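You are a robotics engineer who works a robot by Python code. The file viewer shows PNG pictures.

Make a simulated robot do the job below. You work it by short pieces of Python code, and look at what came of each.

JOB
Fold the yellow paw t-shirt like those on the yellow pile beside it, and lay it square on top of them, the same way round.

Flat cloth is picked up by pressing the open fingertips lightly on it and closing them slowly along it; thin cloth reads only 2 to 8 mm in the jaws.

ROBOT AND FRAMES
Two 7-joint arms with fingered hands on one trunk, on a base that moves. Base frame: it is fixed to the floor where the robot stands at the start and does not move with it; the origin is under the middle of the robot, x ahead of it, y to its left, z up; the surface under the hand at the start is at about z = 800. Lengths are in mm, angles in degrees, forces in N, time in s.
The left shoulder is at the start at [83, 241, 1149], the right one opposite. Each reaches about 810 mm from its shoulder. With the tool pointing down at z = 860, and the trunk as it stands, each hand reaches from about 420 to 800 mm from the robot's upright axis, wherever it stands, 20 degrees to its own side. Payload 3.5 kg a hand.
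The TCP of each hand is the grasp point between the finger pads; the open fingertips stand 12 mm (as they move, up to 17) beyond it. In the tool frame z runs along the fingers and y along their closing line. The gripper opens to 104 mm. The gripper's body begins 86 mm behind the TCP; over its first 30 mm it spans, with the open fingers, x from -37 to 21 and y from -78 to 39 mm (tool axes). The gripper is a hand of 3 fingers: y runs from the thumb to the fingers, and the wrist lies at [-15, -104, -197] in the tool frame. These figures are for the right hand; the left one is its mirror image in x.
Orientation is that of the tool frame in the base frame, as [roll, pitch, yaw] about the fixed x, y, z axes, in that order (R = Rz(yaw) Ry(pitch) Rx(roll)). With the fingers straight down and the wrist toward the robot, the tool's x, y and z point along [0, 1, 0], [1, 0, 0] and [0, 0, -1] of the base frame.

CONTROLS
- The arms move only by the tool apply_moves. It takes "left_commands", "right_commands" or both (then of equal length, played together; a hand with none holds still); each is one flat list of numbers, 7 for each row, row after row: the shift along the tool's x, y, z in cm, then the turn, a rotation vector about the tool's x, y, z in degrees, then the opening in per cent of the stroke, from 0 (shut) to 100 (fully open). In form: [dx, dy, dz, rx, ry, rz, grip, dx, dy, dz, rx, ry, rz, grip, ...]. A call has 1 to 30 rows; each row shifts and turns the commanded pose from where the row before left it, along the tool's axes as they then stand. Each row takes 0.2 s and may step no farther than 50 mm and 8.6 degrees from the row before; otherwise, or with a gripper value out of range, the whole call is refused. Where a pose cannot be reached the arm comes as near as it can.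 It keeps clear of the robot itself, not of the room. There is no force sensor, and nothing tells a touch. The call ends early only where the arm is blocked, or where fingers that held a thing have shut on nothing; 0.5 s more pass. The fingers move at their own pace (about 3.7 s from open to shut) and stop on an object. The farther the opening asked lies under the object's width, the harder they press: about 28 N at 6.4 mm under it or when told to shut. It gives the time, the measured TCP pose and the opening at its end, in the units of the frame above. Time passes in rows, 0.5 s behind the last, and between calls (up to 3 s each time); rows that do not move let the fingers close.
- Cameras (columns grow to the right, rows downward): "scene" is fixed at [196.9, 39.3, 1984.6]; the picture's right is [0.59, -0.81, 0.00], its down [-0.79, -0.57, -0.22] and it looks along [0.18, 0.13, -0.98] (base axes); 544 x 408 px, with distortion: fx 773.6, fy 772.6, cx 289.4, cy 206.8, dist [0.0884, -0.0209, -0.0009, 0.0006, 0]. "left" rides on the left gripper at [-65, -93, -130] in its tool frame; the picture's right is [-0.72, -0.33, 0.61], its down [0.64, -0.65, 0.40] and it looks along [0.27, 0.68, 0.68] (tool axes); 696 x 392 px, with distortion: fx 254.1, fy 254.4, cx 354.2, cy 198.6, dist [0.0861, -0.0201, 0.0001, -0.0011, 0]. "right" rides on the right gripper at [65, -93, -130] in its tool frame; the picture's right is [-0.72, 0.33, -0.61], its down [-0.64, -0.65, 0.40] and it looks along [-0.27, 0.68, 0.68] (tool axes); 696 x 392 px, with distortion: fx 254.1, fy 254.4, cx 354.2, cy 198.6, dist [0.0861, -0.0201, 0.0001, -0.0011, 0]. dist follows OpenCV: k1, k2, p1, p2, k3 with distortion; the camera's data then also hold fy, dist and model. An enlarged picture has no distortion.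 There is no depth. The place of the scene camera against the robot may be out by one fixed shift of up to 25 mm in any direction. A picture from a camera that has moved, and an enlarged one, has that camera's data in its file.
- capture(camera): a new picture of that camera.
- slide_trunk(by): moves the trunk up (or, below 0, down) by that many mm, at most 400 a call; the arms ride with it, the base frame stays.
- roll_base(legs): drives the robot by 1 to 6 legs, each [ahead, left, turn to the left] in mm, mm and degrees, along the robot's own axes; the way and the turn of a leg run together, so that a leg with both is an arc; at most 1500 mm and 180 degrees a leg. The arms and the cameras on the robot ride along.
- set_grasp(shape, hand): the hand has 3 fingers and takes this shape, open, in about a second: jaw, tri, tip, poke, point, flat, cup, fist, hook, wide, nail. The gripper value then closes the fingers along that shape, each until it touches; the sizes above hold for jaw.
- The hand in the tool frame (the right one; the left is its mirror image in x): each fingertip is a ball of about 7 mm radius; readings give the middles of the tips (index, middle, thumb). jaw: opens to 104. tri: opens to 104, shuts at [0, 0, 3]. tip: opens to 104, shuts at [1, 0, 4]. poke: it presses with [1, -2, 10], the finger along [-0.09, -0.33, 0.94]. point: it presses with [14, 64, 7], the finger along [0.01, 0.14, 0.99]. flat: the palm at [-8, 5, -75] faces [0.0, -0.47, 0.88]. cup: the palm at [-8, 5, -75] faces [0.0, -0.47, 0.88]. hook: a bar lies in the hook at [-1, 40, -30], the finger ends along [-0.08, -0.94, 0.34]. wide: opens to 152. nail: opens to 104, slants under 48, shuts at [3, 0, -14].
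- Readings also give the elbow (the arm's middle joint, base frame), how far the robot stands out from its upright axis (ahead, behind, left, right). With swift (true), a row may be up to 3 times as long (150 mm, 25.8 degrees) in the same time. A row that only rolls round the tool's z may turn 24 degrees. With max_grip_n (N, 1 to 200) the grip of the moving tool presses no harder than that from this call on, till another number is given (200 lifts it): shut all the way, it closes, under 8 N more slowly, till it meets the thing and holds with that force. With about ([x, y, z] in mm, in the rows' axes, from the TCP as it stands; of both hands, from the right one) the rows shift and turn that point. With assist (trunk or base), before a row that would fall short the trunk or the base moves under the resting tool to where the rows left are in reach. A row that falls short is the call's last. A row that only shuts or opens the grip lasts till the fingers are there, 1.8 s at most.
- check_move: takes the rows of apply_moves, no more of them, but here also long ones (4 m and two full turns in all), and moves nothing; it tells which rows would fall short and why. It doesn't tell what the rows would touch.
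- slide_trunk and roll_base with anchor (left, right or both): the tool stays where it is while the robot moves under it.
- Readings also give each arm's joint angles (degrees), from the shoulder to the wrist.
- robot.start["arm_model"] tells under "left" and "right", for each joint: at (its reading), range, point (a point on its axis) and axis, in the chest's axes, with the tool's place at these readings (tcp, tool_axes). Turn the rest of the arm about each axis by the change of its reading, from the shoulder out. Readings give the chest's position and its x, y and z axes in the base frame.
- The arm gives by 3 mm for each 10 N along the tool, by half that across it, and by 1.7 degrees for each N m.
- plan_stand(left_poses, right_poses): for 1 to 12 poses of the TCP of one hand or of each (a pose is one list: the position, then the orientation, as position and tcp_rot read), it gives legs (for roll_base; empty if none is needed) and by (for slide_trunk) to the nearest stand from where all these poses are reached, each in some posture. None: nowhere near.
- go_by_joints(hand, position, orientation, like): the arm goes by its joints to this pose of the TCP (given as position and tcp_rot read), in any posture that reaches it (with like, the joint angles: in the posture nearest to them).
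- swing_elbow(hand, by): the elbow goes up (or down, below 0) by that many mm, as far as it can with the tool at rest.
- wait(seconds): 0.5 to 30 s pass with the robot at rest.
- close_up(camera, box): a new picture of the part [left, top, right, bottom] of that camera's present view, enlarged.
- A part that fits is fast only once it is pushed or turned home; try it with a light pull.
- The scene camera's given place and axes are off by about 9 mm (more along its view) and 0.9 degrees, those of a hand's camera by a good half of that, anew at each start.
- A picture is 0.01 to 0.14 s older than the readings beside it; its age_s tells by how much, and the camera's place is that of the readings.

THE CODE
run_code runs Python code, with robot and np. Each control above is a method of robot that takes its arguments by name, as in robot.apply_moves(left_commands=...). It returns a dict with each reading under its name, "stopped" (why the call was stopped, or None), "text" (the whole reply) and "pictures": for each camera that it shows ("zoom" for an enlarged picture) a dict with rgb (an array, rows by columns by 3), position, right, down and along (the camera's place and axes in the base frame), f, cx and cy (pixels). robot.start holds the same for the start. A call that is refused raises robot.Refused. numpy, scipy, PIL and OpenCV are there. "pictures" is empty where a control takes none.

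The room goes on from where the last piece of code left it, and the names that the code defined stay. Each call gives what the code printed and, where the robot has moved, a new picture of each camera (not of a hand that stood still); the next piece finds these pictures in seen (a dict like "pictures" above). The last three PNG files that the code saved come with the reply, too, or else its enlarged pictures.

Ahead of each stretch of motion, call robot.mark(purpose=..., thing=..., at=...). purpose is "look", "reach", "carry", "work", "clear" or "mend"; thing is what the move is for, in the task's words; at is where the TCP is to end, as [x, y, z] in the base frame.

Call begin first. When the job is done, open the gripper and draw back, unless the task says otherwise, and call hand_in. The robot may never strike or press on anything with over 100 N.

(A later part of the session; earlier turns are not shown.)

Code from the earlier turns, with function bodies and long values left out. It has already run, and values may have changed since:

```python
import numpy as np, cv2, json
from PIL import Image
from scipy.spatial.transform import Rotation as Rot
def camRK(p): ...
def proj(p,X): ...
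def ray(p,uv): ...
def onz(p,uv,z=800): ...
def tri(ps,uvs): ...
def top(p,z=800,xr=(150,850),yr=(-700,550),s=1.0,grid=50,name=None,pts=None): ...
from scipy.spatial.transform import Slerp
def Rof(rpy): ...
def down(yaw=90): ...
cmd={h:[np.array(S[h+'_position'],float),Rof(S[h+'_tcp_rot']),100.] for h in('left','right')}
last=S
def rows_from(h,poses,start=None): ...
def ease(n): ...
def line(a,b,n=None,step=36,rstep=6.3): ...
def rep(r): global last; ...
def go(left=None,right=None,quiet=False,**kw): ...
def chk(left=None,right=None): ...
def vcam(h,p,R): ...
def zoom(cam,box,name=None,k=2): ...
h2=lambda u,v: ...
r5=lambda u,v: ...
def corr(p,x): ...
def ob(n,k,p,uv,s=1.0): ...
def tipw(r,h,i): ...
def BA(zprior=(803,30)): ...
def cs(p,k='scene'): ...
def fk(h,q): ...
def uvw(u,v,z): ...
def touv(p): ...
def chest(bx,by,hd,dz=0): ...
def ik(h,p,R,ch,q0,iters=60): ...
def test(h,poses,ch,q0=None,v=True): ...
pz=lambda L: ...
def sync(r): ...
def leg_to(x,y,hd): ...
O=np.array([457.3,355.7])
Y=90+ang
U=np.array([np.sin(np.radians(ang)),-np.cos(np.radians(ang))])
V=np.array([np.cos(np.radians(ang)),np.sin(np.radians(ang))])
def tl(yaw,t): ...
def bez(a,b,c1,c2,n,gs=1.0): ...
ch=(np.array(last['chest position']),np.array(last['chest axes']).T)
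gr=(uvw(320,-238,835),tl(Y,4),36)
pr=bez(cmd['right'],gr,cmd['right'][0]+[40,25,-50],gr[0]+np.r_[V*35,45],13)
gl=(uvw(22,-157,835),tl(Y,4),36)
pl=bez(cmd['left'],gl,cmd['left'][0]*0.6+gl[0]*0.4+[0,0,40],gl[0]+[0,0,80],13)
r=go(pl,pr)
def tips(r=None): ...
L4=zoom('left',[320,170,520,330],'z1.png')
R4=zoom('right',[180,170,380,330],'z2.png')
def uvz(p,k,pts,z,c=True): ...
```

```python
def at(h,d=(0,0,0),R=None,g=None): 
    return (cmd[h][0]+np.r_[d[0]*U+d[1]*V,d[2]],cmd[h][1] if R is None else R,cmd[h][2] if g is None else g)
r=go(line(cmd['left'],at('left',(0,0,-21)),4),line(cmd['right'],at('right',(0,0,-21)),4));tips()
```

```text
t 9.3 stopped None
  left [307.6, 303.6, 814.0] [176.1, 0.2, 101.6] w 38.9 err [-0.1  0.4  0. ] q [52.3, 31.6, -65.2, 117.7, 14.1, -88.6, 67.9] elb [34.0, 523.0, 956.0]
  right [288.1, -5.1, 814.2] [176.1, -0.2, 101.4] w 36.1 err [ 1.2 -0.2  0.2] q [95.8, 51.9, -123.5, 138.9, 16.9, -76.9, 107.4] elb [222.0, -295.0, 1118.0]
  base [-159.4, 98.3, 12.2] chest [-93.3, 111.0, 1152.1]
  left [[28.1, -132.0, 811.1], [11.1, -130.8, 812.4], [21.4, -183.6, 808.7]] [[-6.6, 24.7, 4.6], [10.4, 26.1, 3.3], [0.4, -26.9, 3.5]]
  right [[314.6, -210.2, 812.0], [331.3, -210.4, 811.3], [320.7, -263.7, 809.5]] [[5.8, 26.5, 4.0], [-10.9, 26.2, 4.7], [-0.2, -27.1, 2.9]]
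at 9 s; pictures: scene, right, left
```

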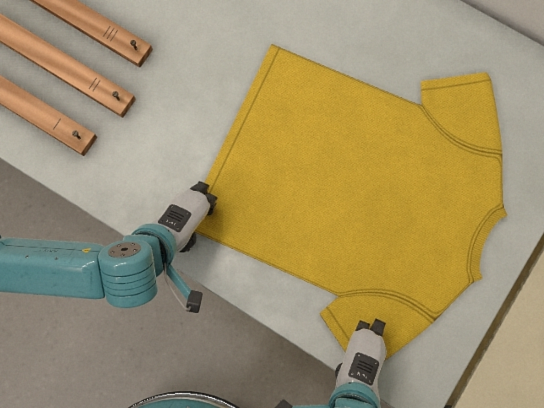

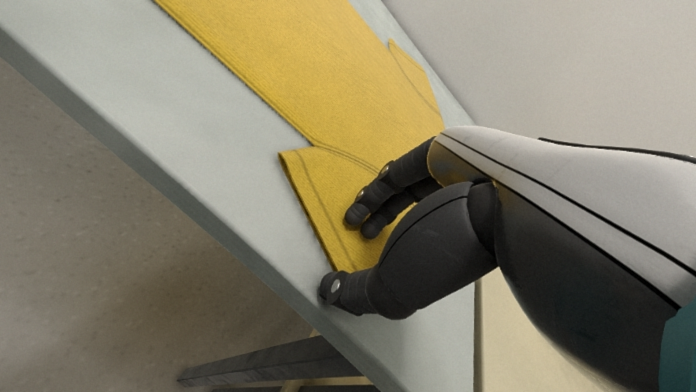

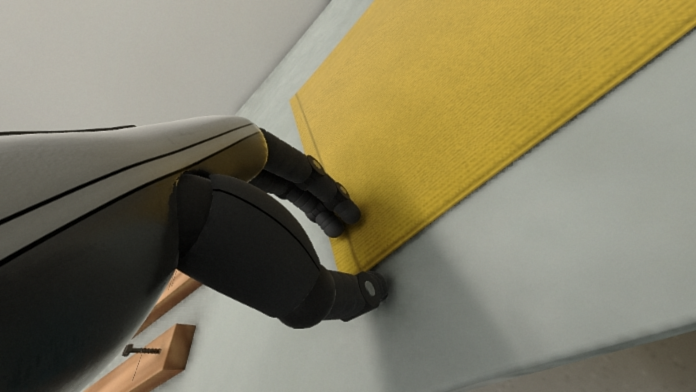

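```python
r=go(line(cmd['left'],at('left',(0,0,-2.5)),1),line(cmd['right'],at('right',(0,0,-2)),1));tips()
L4=zoom('left',[320,170,520,330],'z1.png');R4=zoom('right',[230,170,430,330],'z2.png')
```

```text
t 9.7 stopped None
  left [307.5, 303.4, 813.7] [176.0, 0.2, 101.6] w 38.9 err [-0.2  0.2  2.2] q [52.2, 31.6, -65.2, 117.6, 14.0, -88.4, 68.0] elb [33.0, 523.0, 956.0]
  right [288.0, -5.3, 814.1] [176.2, -0.2, 101.4] w 36.8 err [ 1.1 -0.4  2.1] q [95.8, 51.9, -123.5, 138.9, 16.9, -76.9, 107.4] elb [222.0, -295.0, 1118.0]
  base [-159.4, 98.3, 12.2] chest [-93.6, 110.9, 1152.2]
  left [[28.3, -132.2, 810.9], [11.3, -130.9, 812.2], [21.5, -183.8, 808.3]] [[-6.6, 24.7, 4.6], [10.4, 26.1, 3.3], [0.4, -26.9, 3.5]]
  right [[314.8, -210.3, 811.9], [331.5, -210.6, 811.1], [320.5, -263.7, 809.0]] [[5.8, 26.5, 4.0], [-10.9, 26.2, 4.7], [0.1, -26.9, 3.3]]
at 10 s; pictures: scene, z1.png, z2.png
```

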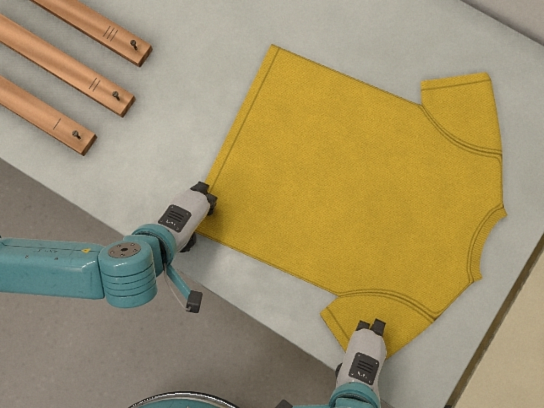

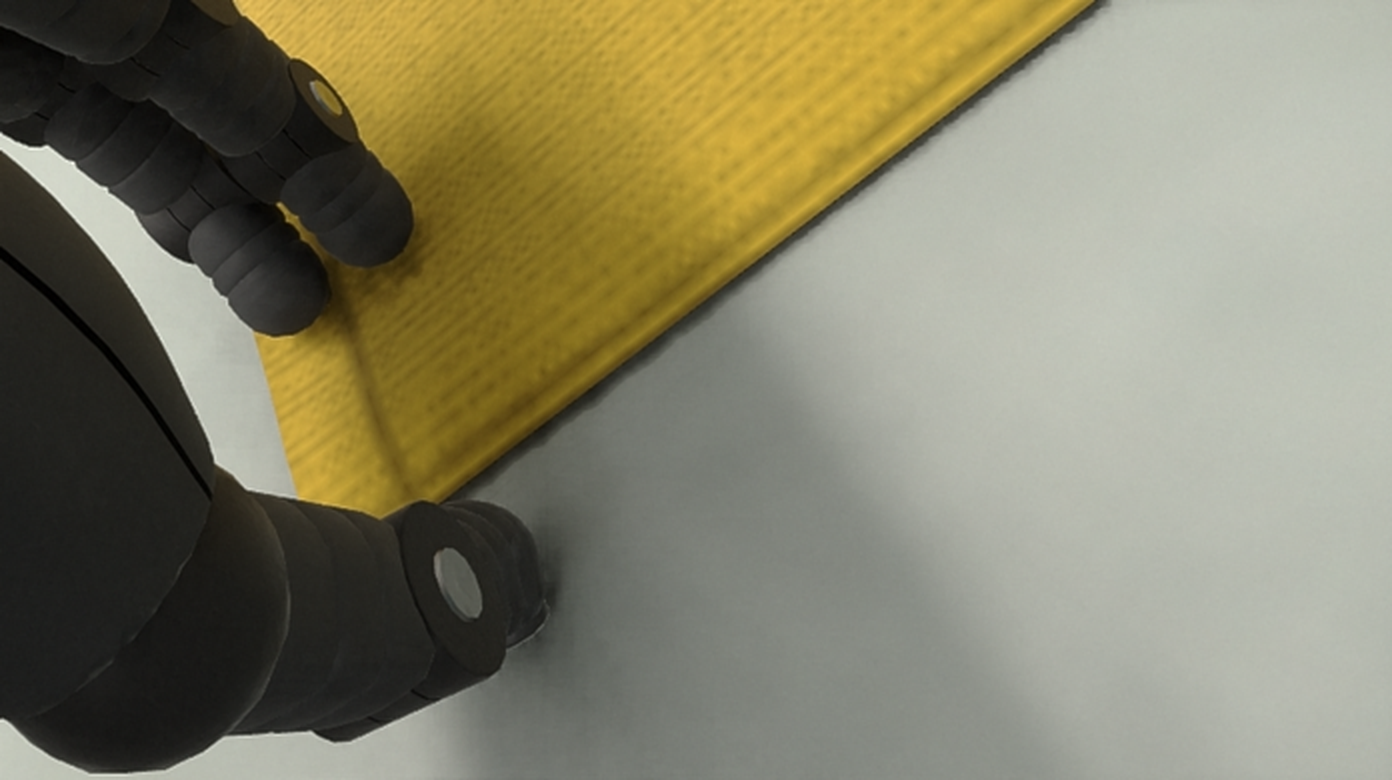

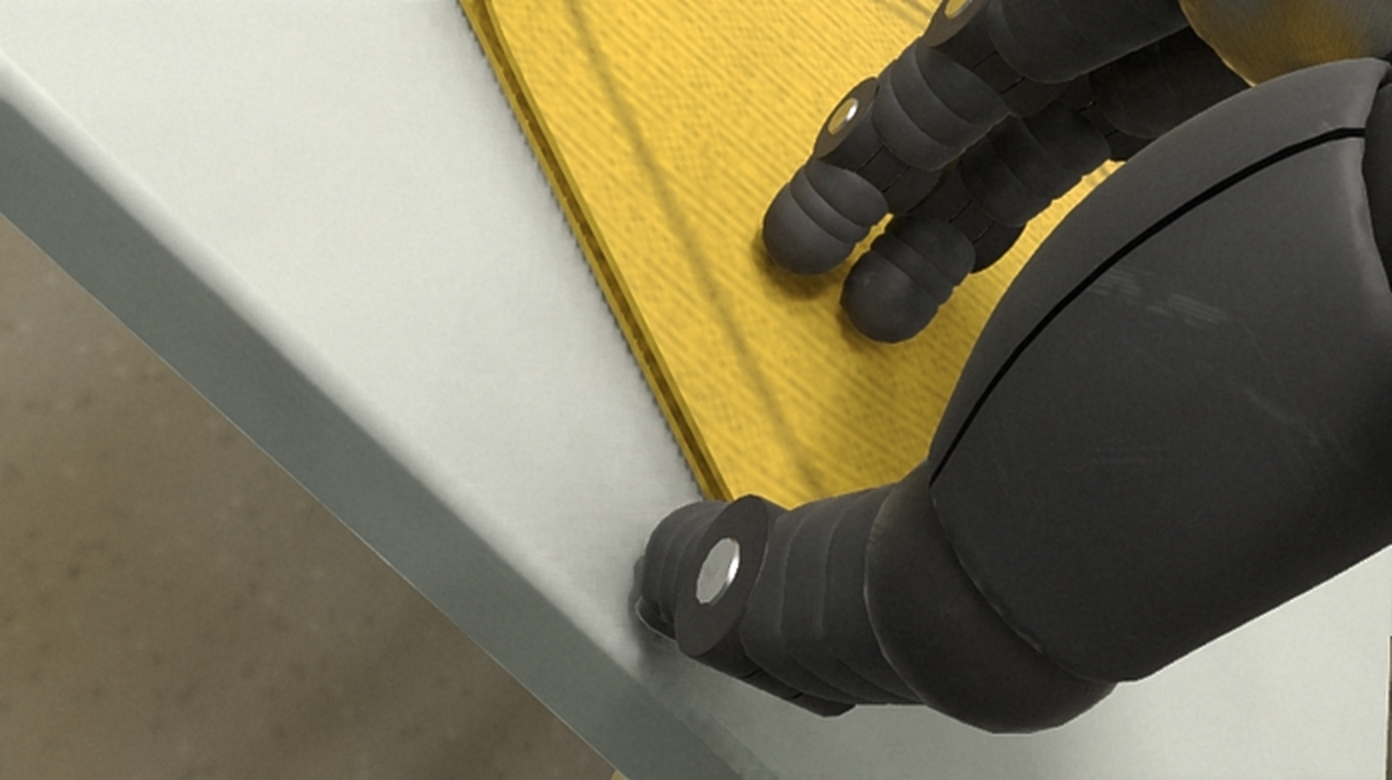

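```python
def pinch(h,d,dz,R1,n=8,g1=0,hold=2):
    p,R,g=cmd[h];sl=Slerp([0,1],Rot.concatenate([R,R1]));out=[]
    for i in range(1,n+1):
        t=i/n;k=min(1,i/2)
        out.append((p+np.r_[np.array(d)*t,dz*k],sl(k),g+(g1-g)*t))
    return out+[out[-1]]*hold
robot.mark(purpose='reach',thing='near hem corner and near sleeve of the yellow paw t-shirt',at=list(uvw(320,-221,812)))
r=go(pinch('left',V*17,-0.7,tl(Y,2)),pinch('right',V*17,-1,tl(Y,2)));tips()
L4=zoom('left',[320,170,520,330],'z1.png');R4=zoom('right',[230,170,430,330],'z2.png')
```

```text
t 12.2 stopped None
  left [324.1, 306.1, 812.2] [177.7, 0.2, 101.5] w 4.4 err [-0.3 -0.5  1.4] q [53.8, 30.1, -64.0, 113.0, 17.1, -87.0, 65.5] elb [43.0, 518.0, 960.0]
  right [304.6, -1.2, 812.0] [178.0, -0.1, 101.5] w 2.3 err [1.  0.3 1. ] q [96.9, 51.1, -121.8, 134.8, 21.8, -73.1, 104.5] elb [225.0, -291.0, 1122.0]
  base [-159.4, 98.3, 12.2] chest [-93.5, 110.8, 1152.1]
  left [[28.5, -133.0, 809.1], [10.6, -132.0, 809.6], [19.9, -141.5, 812.6]] [[-6.1, 7.2, 3.4], [11.8, 8.3, 2.9], [2.5, -1.1, -0.5]]
  right [[314.6, -213.1, 808.5], [330.4, -216.3, 810.4], [320.7, -217.3, 813.8]] [[5.2, 6.7, 3.7], [-10.5, 3.6, 1.7], [-0.8, 2.7, -1.7]]
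at 13 s; pictures: scene, right, left, z1.png, z2.png
```

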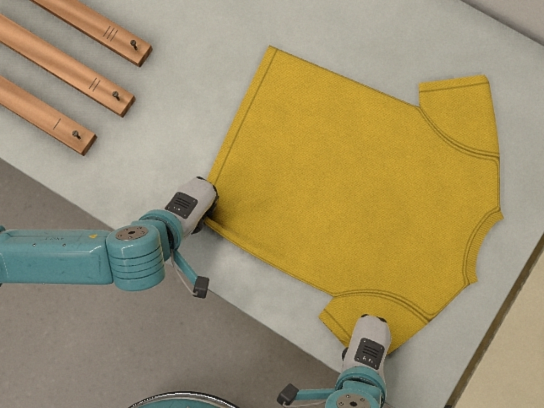

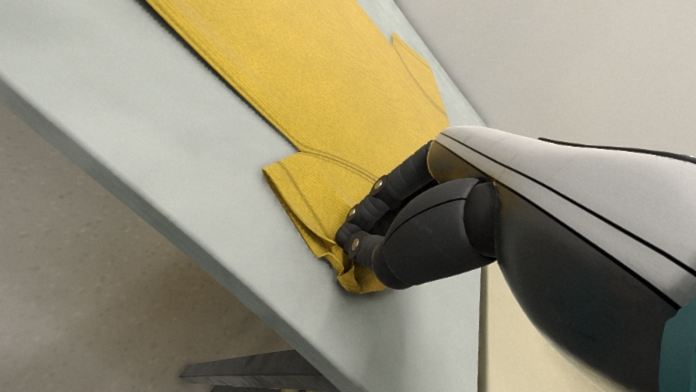

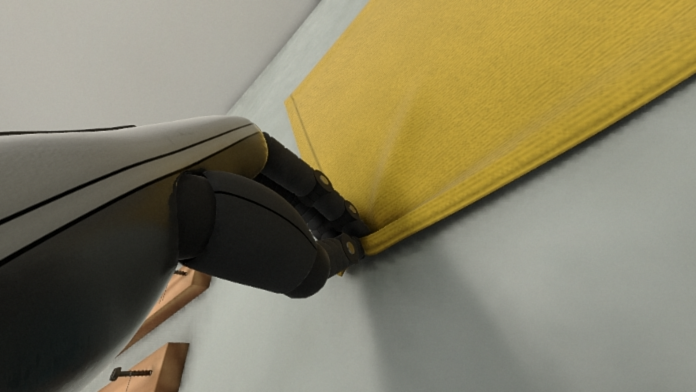

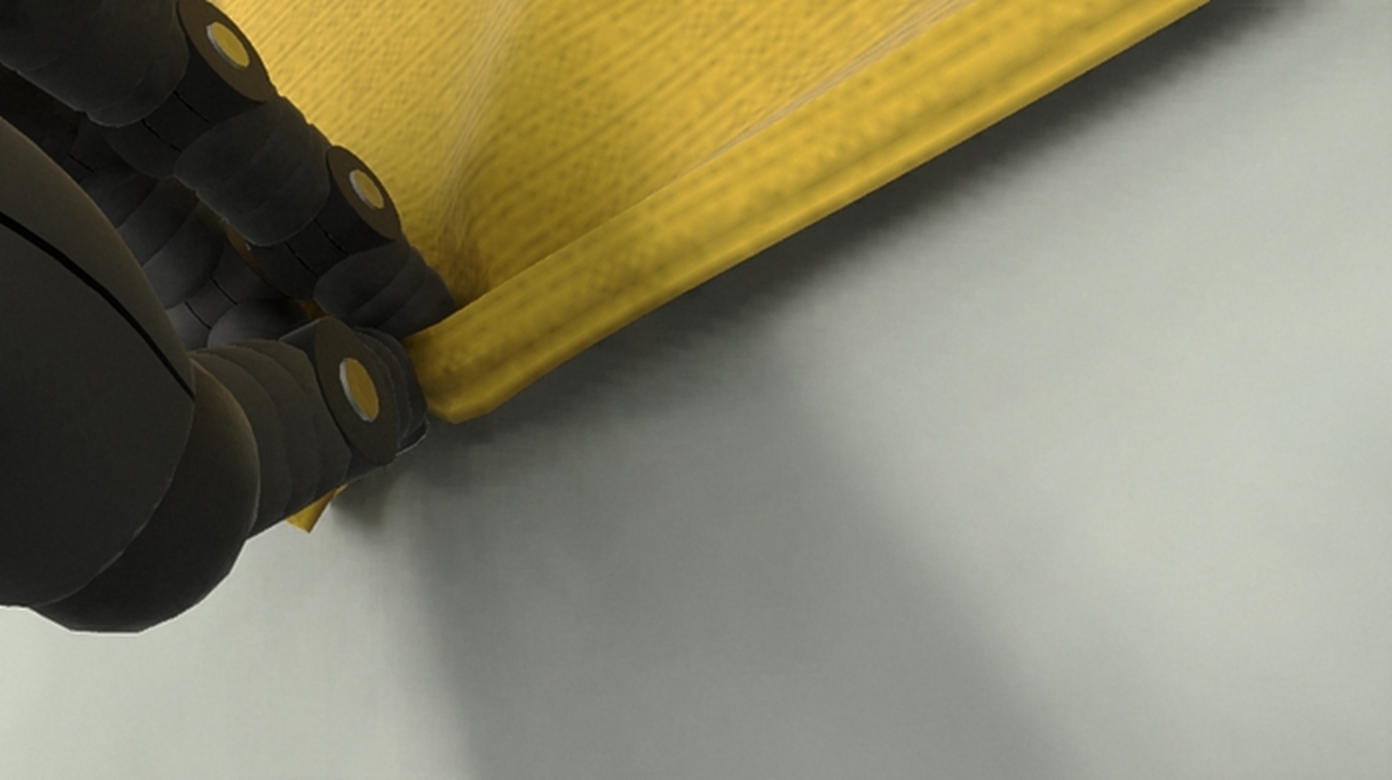

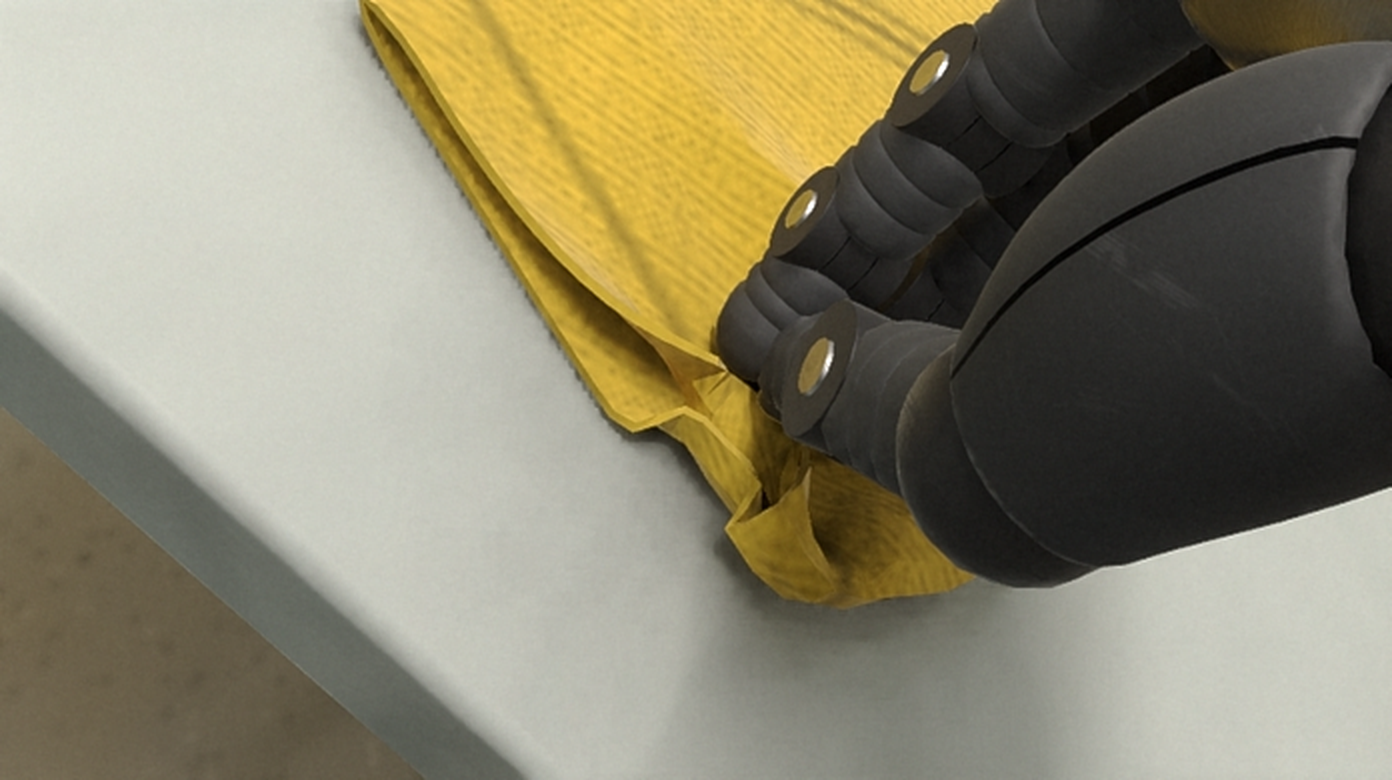

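```python
def outline(p=None,z=804,name='t.png',xr=(230,800),yr=(-170,450),extra=None):
    p=p or robot.capture(camera='scene')['pictures']['scene']
    return p
def topuv(p,k='scene',z=805,ur=(-60,520),vr=(-280,290),s=1.8,name='t.png',lines=(-89,89),grid=50):
    p=cs(p,k);us=np.arange(ur[0],ur[1],1/s);vs=np.arange(vr[1],vr[0],-1/s);Vv,Uu=np.meshgrid(vs,us,indexing='ij')
    X=O+Uu.reshape(-1,1)*U+Vv.reshape(-1,1)*V
    uv=proj(p,np.c_[X,np.full(len(X),z)]).astype(np.float32)
    im=np.ascontiguousarray(cv2.remap(p['rgb'],uv[:,0].reshape(Uu.shape),uv[:,1].reshape(Uu.shape),cv2.INTER_CUBIC));raw=im.copy();ov=im.copy()
    for u in range(int(np.ceil(ur[0]/grid))*grid,ur[1],grid):
        c=int(round((u-ur[0])*s));cv2.line(ov,(c,0),(c,im.shape[0]),(0,0,255),1)
        for I in(im,ov): cv2.putText(I,str(u),(c+2,12),0,0.45,(200,0,0),1)
    for v in range(int(np.ceil(vr[0]/grid))*grid,vr[1],grid):
        c=int(round((vr[1]-v)*s));cv2.line(ov,(0,c),(im.shape[1],c),(0,0,255),1)
        for I in(im,ov): cv2.putText(I,str(v),(2,c-2),0,0.45,(200,0,0),1)
    for v in lines:
        c=int(round((vr[1]-v)*s));cv2.line(ov,(0,c),(im.shape[1],c),(255,0,0),1)
    if name: Image.fromarray(cv2.addWeighted(im,0.65,ov,0.35,0)).save(name)
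    return raw
def poly(raw,ur=(-60,520),vr=(-280,290),s=1.8,eps=4):
    hsv=cv2.cvtColor(raw,cv2.COLOR_RGB2HSV);mk=((hsv[...,1]>135)&(hsv[...,0]>15)&(hsv[...,0]<35)&(hsv[...,2]>70)).astype(np.uint8)
    cn=max(cv2.findContours(mk,cv2.RETR_EXTERNAL,cv2.CHAIN_APPROX_NONE)[0],key=cv2.contourArea)
    ap=cv2.approxPolyDP(cn,eps,True)[:,0];print(np.c_[ur[0]+ap[:,0]/s,vr[1]-ap[:,1]/s].round().astype(int).tolist())
def scene(z=805,**k):
    p=robot.close_up(camera='scene',box=[130,0,544,408])['pictures']['zoom'];raw=topuv(p,z=z,**k)
    poly(raw,**{a:b for a,b in k.items() if a in('ur','vr','s')});return p
def arc(u0,u1,v0,v1,z0,z1,H,t0,t1,phis,g=0,yaw=None):
    out=[]
    for ph in phis:
        c=(1-np.cos(np.radians(ph)))/2;f=ph/180
        out.append((uvw(u0+(u1-u0)*c,v0+(v1-v0)*c,z0+(z1-z0)*c+H*np.sin(np.radians(ph))),tl(Y if yaw is None else yaw,t0+(t1-t0)*f),g))
    return out
scene(name=None)
aL=lambda ph:arc(22,22,-140,-47,811,819,38,2,-18,ph)
aR=lambda ph:arc(320,320,-221,30,811,821,108,2,-8,ph)
ph=[5,12,21,32,44,56,68,80]
chk(aL(ph+[120,150,180]),aR(ph+[120,150,180]))
robot.mark(purpose='work',thing='fold the near side of the yellow paw t-shirt over its back',at=list(aR([180])[0][0]))
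r=go(aL(ph),aR(ph));tips()
scene()
```

```text
[[339, 251], [335, 254], [328, 252], [246, 201], [259, 166], [253, 162], [-2, 162], [-3, 57], [3, -84], [17, -88], [30, -102], [28, -106], [31, -106], [33, -123], [34, -120], [43, -138], [27, -137], [26, -147], [59, -156], [129, -164], [254, -171], [257, -173], [248, -208], [303, -232], [303, -183], [316, -173], [339, -171], [349, -178], [359, -192], [361, -215], [364, -216], [399, -151], [429, -79], [443, -61], [431, -32], [428, 2], [434, 32], [444, 49], [431, 68], [391, 166]]
every row is in reach
left fingertips at the last pose, as now bent (base frame): [[422.0, 320.0, 814.0], [420.0, 337.0, 813.0], [415.0, 326.0, 820.0]]
right fingertips at the last pose, as now bent (base frame): [[554.0, 55.0, 817.0], [555.0, 38.0, 818.0], [553.0, 48.0, 822.0]]
STOP clock: 15.9
left_position: [361.9, 313.9, 851.9]
left_tcp_rot: [-173.3, 0.0, 101.5]
left_width: 3.1
left_shape: jaw
left_fingertips: [[-6.4, 6.0, 3.7], [10.6, 8.1, 2.7], [0.8, -0.8, -1.1]]
left_joint angles: [63.0, 24.6, -58.0, 100.6, 32.2, -91.7, 56.2]
left_elbow: [85.0, 501.0, 989.0]
right_position: [406.2, 19.4, 921.1]
right_tcp_rot: [-177.6, -0.1, 101.3]
right_width: 0.0
right_shape: jaw
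right_fingertips: [[6.4, 4.7, 4.6], [-11.0, 3.5, 3.9], [-0.1, -6.9, 2.8]]
right_joint angles: [114.3, 47.3, -112.6, 116.2, 58.2, -64.9, 79.9]
right_elbow: [234.0, -273.0, 1193.0]
left joints allow a turn about the tool's z of: [120.0, -110.0]
right joints allow a turn about the tool's z of: [140.0, -200.0]
trunk travel left (down, up): [-246.0, 508.0]
robot x, y, heading: [-159.4, 98.3, 12.2]
stands out: [600.0, 240.0, 420.0, 510.0]
chest position: [-93.0, 110.9, 1151.8]
chest axes: [[0.9628, 0.2061, -0.1749], [-0.2094, 0.9778, 0.0], [0.171, 0.0366, 0.9846]]
stopped in row 8 (right hand): the held thing left the tool; the commanded pose is now the measured one
t 15.9 stopped stopped in row 8 (right hand): the held thing left the tool; the commanded pose is now the measured one
  left [361.9, 313.9, 851.9] [-173.3, 0.0, 101.5] w 3.1 err [-0.1 -0.2  0.2] q [63.0, 24.6, -58.0, 100.6, 32.2, -91.7, 56.2] elb [85.0, 501.0, 989.0]
  right [406.2, 19.4, 921.1] [-177.6, -0.1, 101.3] w 0.0 err [ 0.9  0.5 -0.4] q [114.3, 47.3, -112.6, 116.2, 58.2, -64.9, 79.9] elb [234.0, -273.0, 1193.0]
  base [-159.4, 98.3, 12.2] chest [-93.0, 110.9, 1151.8]
  left [[28.6, -96.2, 847.5], [11.6, -94.1, 848.3], [21.4, -102.4, 853.1]] [[-6.4, 6.0, 3.7], [10.6, 8.1, 2.7], [0.8, -0.8, -1.1]]
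  right [[313.3, -111.8, 916.3], [330.7, -113.0, 917.0], [319.8, -123.3, 918.6]] [[6.4, 4.7, 4.6], [-11.0, 3.5, 3.9], [-0.1, -6.9, 2.8]]
[[340, 250], [329, 249], [247, 200], [260, 165], [257, 162], [-2, 162], [-2, -18], [12, -26], [17, -33], [18, -43], [23, -48], [26, -89], [28, -92], [21, -91], [16, -104], [18, -102], [18, -105], [51, -112], [161, -145], [248, -166], [246, -169], [264, -171], [316, -146], [314, -117], [304, -102], [307, -92], [311, -91], [307, -40], [319, -26], [347, -24], [356, -28], [371, -45], [376, -84], [406, -122], [423, -83], [437, -66], [429, -51], [424, -16], [429, 21], [442, 43], [428, 63], [391, 163], [347, 243]]
at 16 s; pictures: scene, right, left, t.png
```

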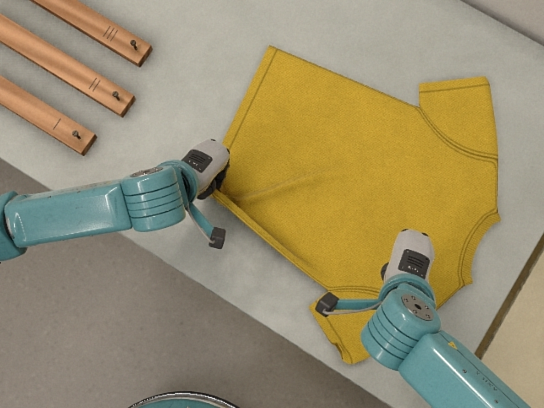

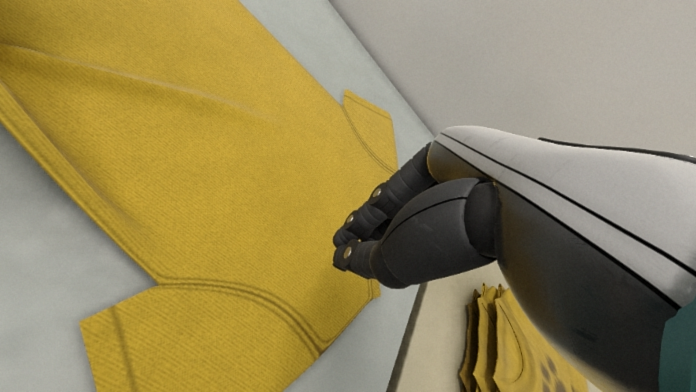

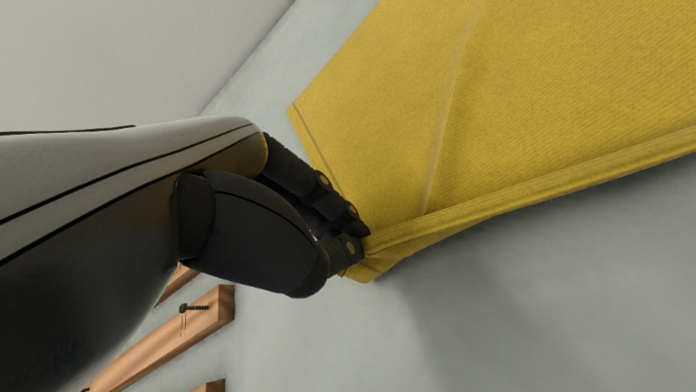

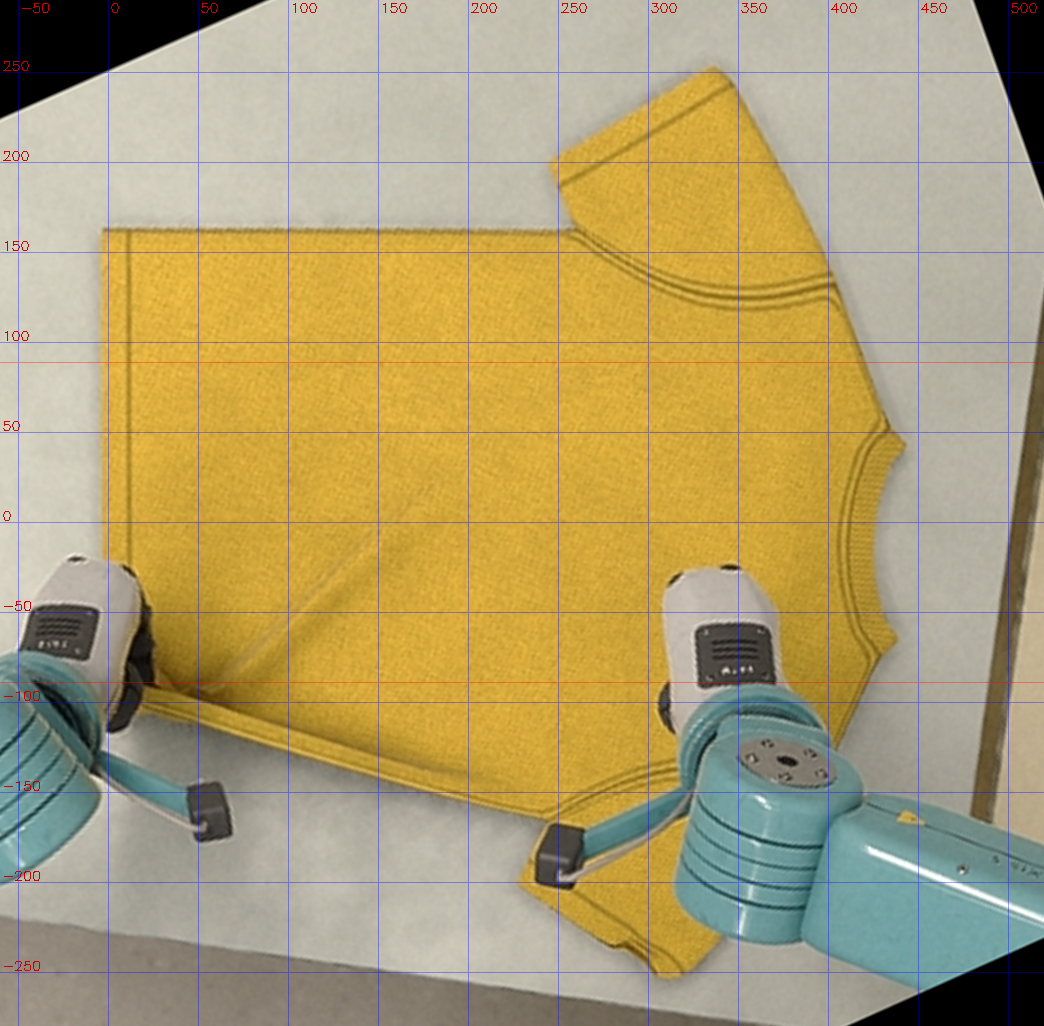

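```python
sync(last)
p=zoom('scene',[290,270,420,385],'z1.png')
zoom('left',[320,170,520,330],'z2.png')
topuv(p,ur=(200,420),vr=(-300,-120),s=5,grid=20,name='t.png');
```

```text
at 16 s; pictures: z1.png, z2.png, t.png
```

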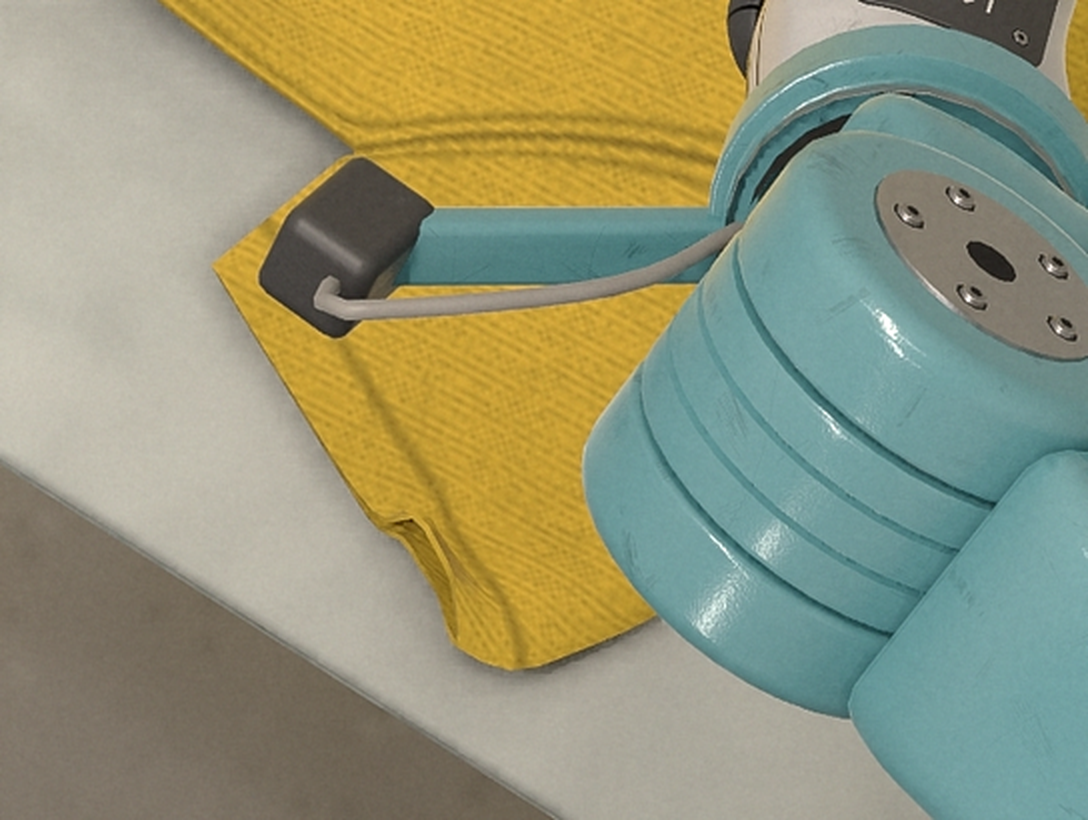

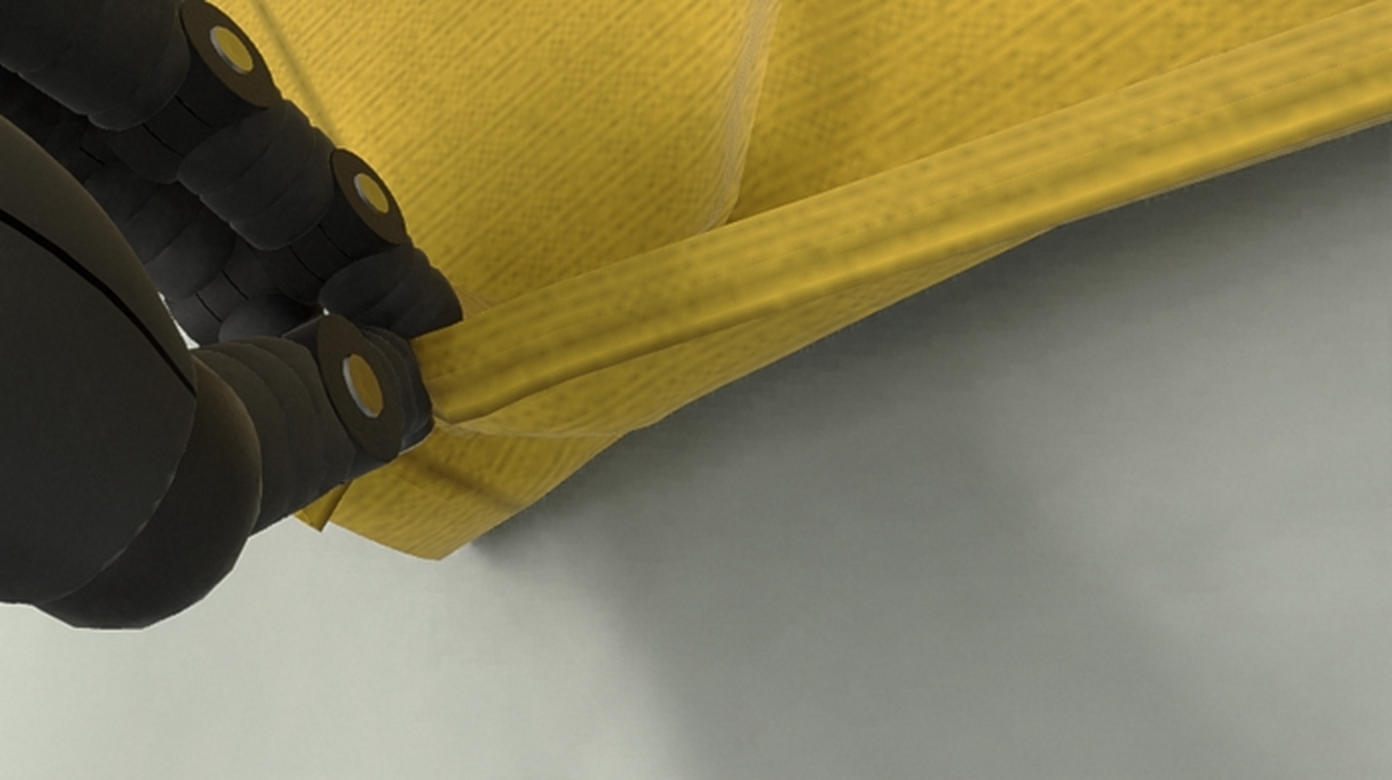

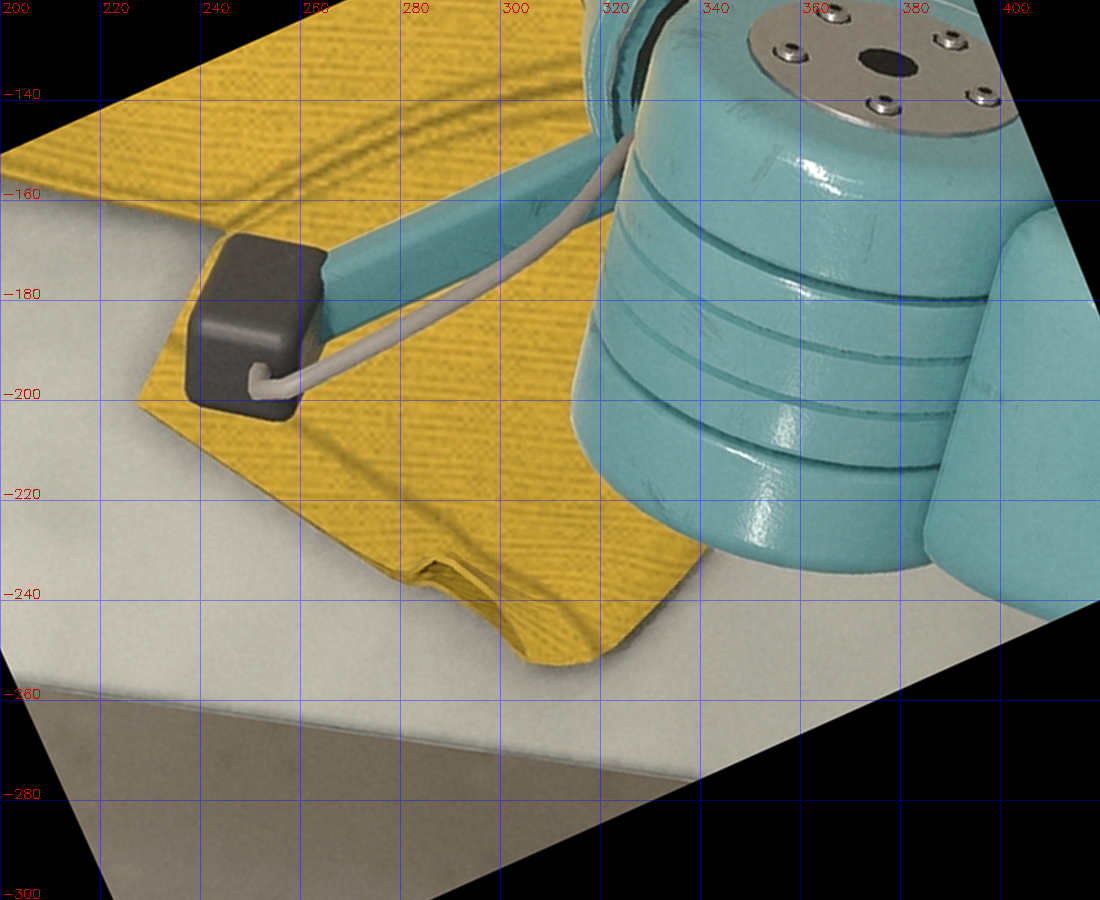

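```python
g1=(uvw(309,-217,826),tl(Y,1.5),41);g2=(uvw(309,-217,811),tl(Y,1.5),41)
pr=bez(cmd['right'],g1,uvw(316,-150,910),uvw(309,-210,860),9,gs=1.3)+line(g1,g2,3)
r=chk(None,pr)
if 'every row' in r['text']:
    robot.mark(purpose='mend',thing='near sleeve of the yellow paw t-shirt',at=list(g2[0]))
    r=go(None,pr);tips()
    zoom('right',[230,170,430,330],'z2.png')
```

```text
every row is in reach
right fingertips at the last pose, as now bent (base frame): [[307.0, 17.0, 808.0], [309.0, 0.0, 809.0], [299.0, 9.0, 808.0]]
t 18.8 stopped None
  left [361.6, 314.1, 852.2] [-173.3, 0.0, 101.5] w 3.1 err [-0.3  0.2  0.3] q [63.0, 24.6, -58.1, 100.6, 32.2, -91.7, 56.2] elb [85.0, 501.0, 989.0]
  right [305.5, 10.2, 813.4] [178.4, -0.1, 101.4] w 43.3 err [0.1 0.2 2.4] q [97.2, 48.5, -121.1, 133.8, 23.8, -73.9, 105.3] elb [233.0, -280.0, 1123.0]
  base [-159.4, 98.3, 12.2] chest [-93.6, 111.0, 1152.0]
  left [[28.3, -96.5, 847.8], [11.3, -94.3, 848.6], [21.2, -102.7, 853.4]] [[-6.4, 6.0, 3.7], [10.6, 8.1, 2.7], [0.8, -0.8, -1.1]]
  right [[303.1, -188.5, 810.2], [319.7, -188.6, 809.9], [308.2, -246.3, 811.6]] [[5.7, 28.2, 4.0], [-10.9, 28.1, 4.3], [0.7, -29.5, 1.0]]
at 19 s; pictures: scene, right, z2.png
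```

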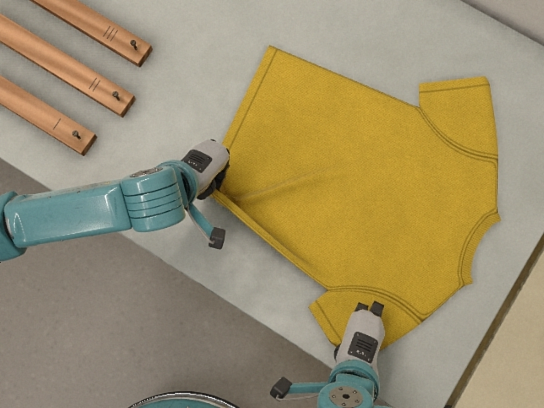

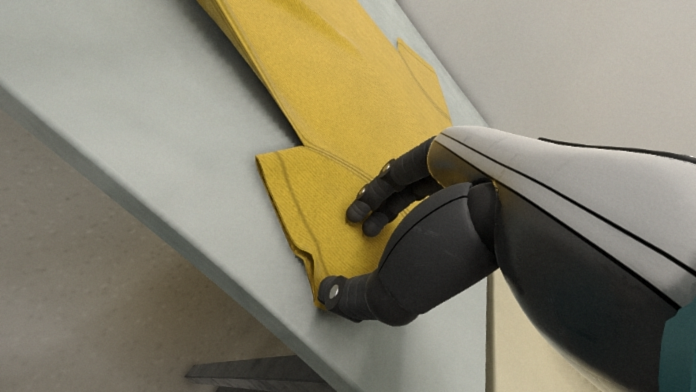

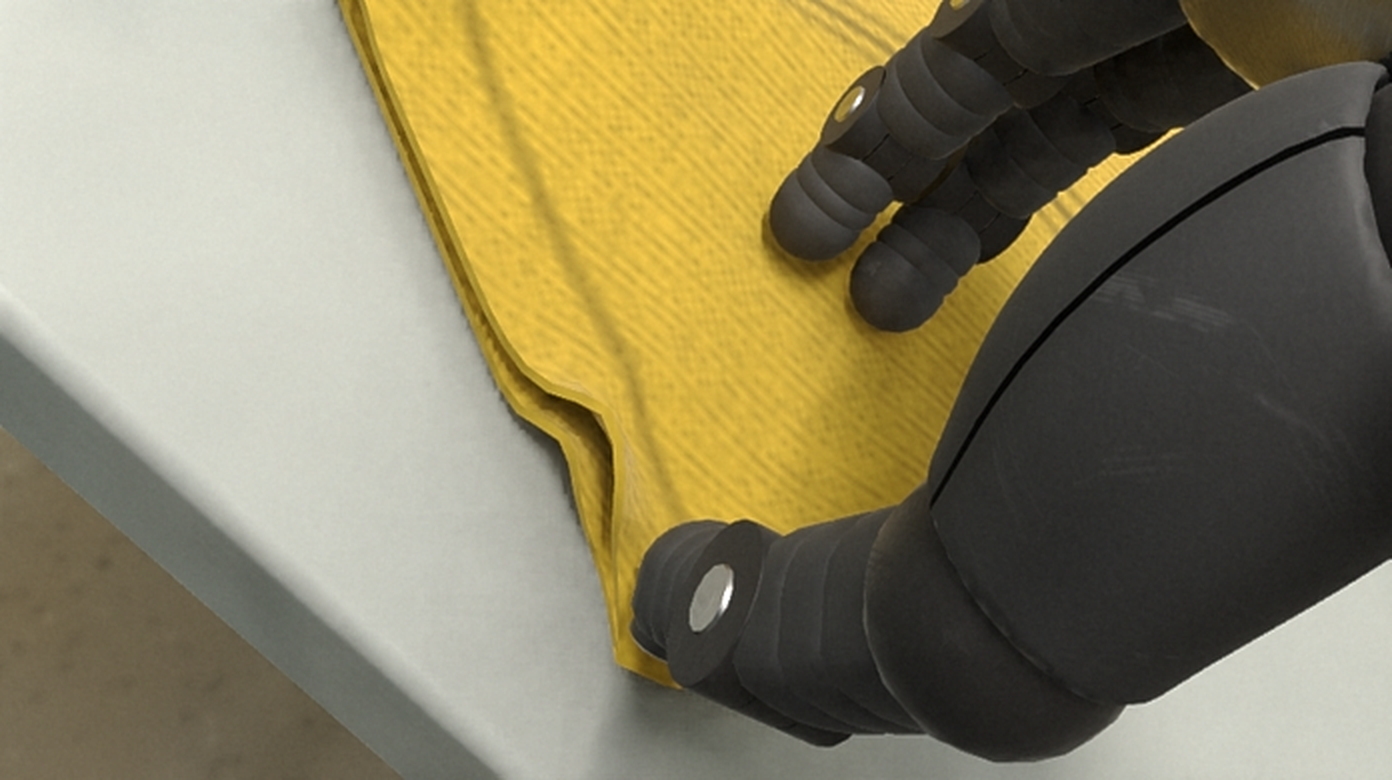

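```python
r=go(None,pinch('right',V*19,-0.5,tl(Y,2),n=9));tips()
zoom('right',[230,170,430,330],'z2.png');
```

```text
t 21.4 stopped None
  left [361.7, 314.0, 851.9] [-173.3, 0.0, 101.5] w 3.1 err [-0.2  0.1  0. ] q [63.0, 24.6, -58.1, 100.6, 32.2, -91.7, 56.2] elb [85.0, 501.0, 989.0]
  right [324.4, 13.6, 812.1] [177.8, 0.2, 101.4] w 4.8 err [ 0.4 -0.2  1.6] q [97.3, 47.7, -120.1, 130.2, 24.8, -71.8, 103.5] elb [235.0, -276.0, 1123.0]
  base [-159.4, 98.3, 12.2] chest [-93.2, 111.0, 1151.9]
  left [[28.5, -96.4, 847.5], [11.5, -94.2, 848.3], [21.3, -102.6, 853.1]] [[-6.4, 6.0, 3.7], [10.6, 8.1, 2.7], [0.8, -0.8, -1.1]]
  right [[304.2, -189.0, 809.4], [320.8, -191.5, 810.4], [310.6, -198.8, 813.7]] [[5.1, 8.5, 3.0], [-11.5, 6.0, 2.0], [-1.3, -1.1, -1.6]]
at 22 s; pictures: scene, right, z2.png
```

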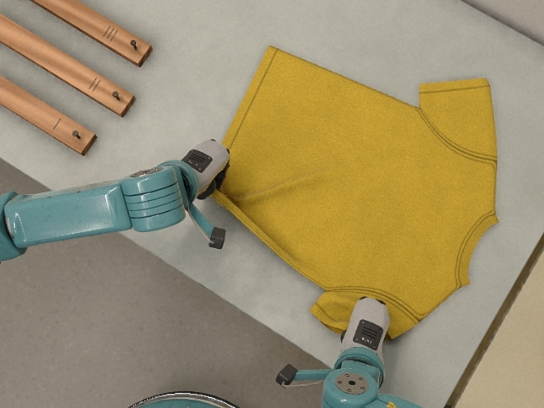

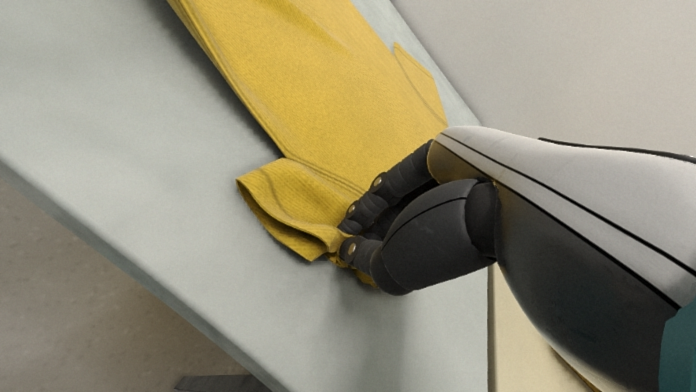

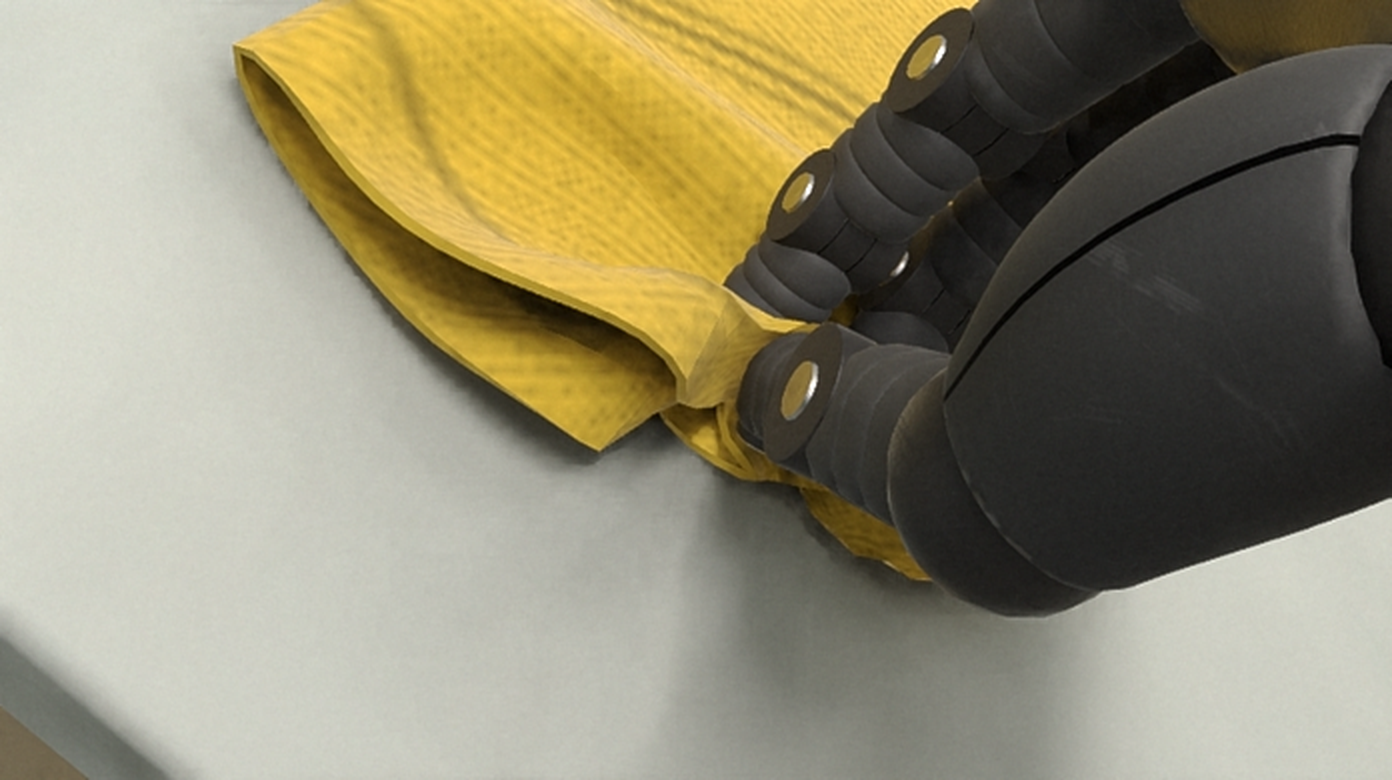

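```python
aR=lambda ph:arc(309,319,-198,-12,811,823,84,2,-20,ph)
aL=lambda ph:arc(22,20,-140,-52,811,820,38,2,-20,ph)
ph=[5,12,22,35,50,65,80,92,100]
pl=line(cmd['left'],aL([100])[0],3)
pl=[tuple(cmd['left'])]*6+pl
robot.mark(purpose='work',thing='fold the near side of the yellow paw t-shirt over its back',at=list(aR([180])[0][0]))
chk(pl+aL([140,180]),aR(ph+[140,180]))
r=go(pl,aR(ph));tips()
scene();
```

```text
every row is in reach
left fingertips at the last pose, as now bent (base frame): [[415.0, 321.0, 816.0], [414.0, 338.0, 815.0], [409.0, 327.0, 822.0]]
right fingertips at the last pose, as now bent (base frame): [[513.0, 49.0, 818.0], [514.0, 31.0, 820.0], [506.0, 41.0, 825.0]]
t 24.7 stopped None
  left [374.6, 318.2, 853.7] [-169.6, 0.0, 101.5] w 1.1 err [-0.2  0.3 -0. ] q [65.4, 22.4, -57.0, 93.8, 36.0, -91.7, 52.5] elb [97.0, 493.0, 998.0]
  right [432.1, 29.9, 900.8] [-169.7, 0.2, 101.3] w 0.0 err [-0.1  0.4  0. ] q [111.7, 40.5, -112.4, 101.4, 70.1, -62.1, 68.9] elb [252.0, -241.0, 1188.0]
  base [-159.4, 98.3, 12.2] chest [-93.1, 110.9, 1152.0]
  left [[26.4, -83.2, 848.3], [8.4, -81.3, 849.3], [20.4, -88.9, 854.0]] [[-5.9, 6.1, 4.4], [12.1, 7.9, 3.0], [0.1, -0.5, -0.2]]
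  right [[306.8, -81.3, 895.5], [325.1, -88.8, 901.0], [314.7, -89.4, 900.9]] [[7.7, 8.3, 3.9], [-10.6, 0.0, -0.2], [-0.2, -0.6, 0.0]]
[[346, 244], [338, 249], [332, 248], [248, 200], [247, 196], [261, 163], [255, 161], [-2, 162], [-3, 4], [16, -12], [16, -28], [17, -23], [22, -33], [20, -41], [26, -77], [16, -77], [12, -91], [-3, -97], [11, -102], [36, -101], [121, -116], [227, -121], [236, -109], [243, -108], [241, -107], [250, -107], [254, -109], [247, -109], [257, -111], [309, -89], [307, -77], [299, -62], [304, -47], [299, -5], [309, 9], [322, 13], [343, 13], [348, 9], [364, -12], [366, -33], [381, -43], [390, -56], [411, -70], [417, -84], [421, -84], [434, -69], [423, -41], [422, -3], [431, 27], [439, 39], [427, 58], [396, 149]]
at 25 s; pictures: scene, right, left, t.png
```

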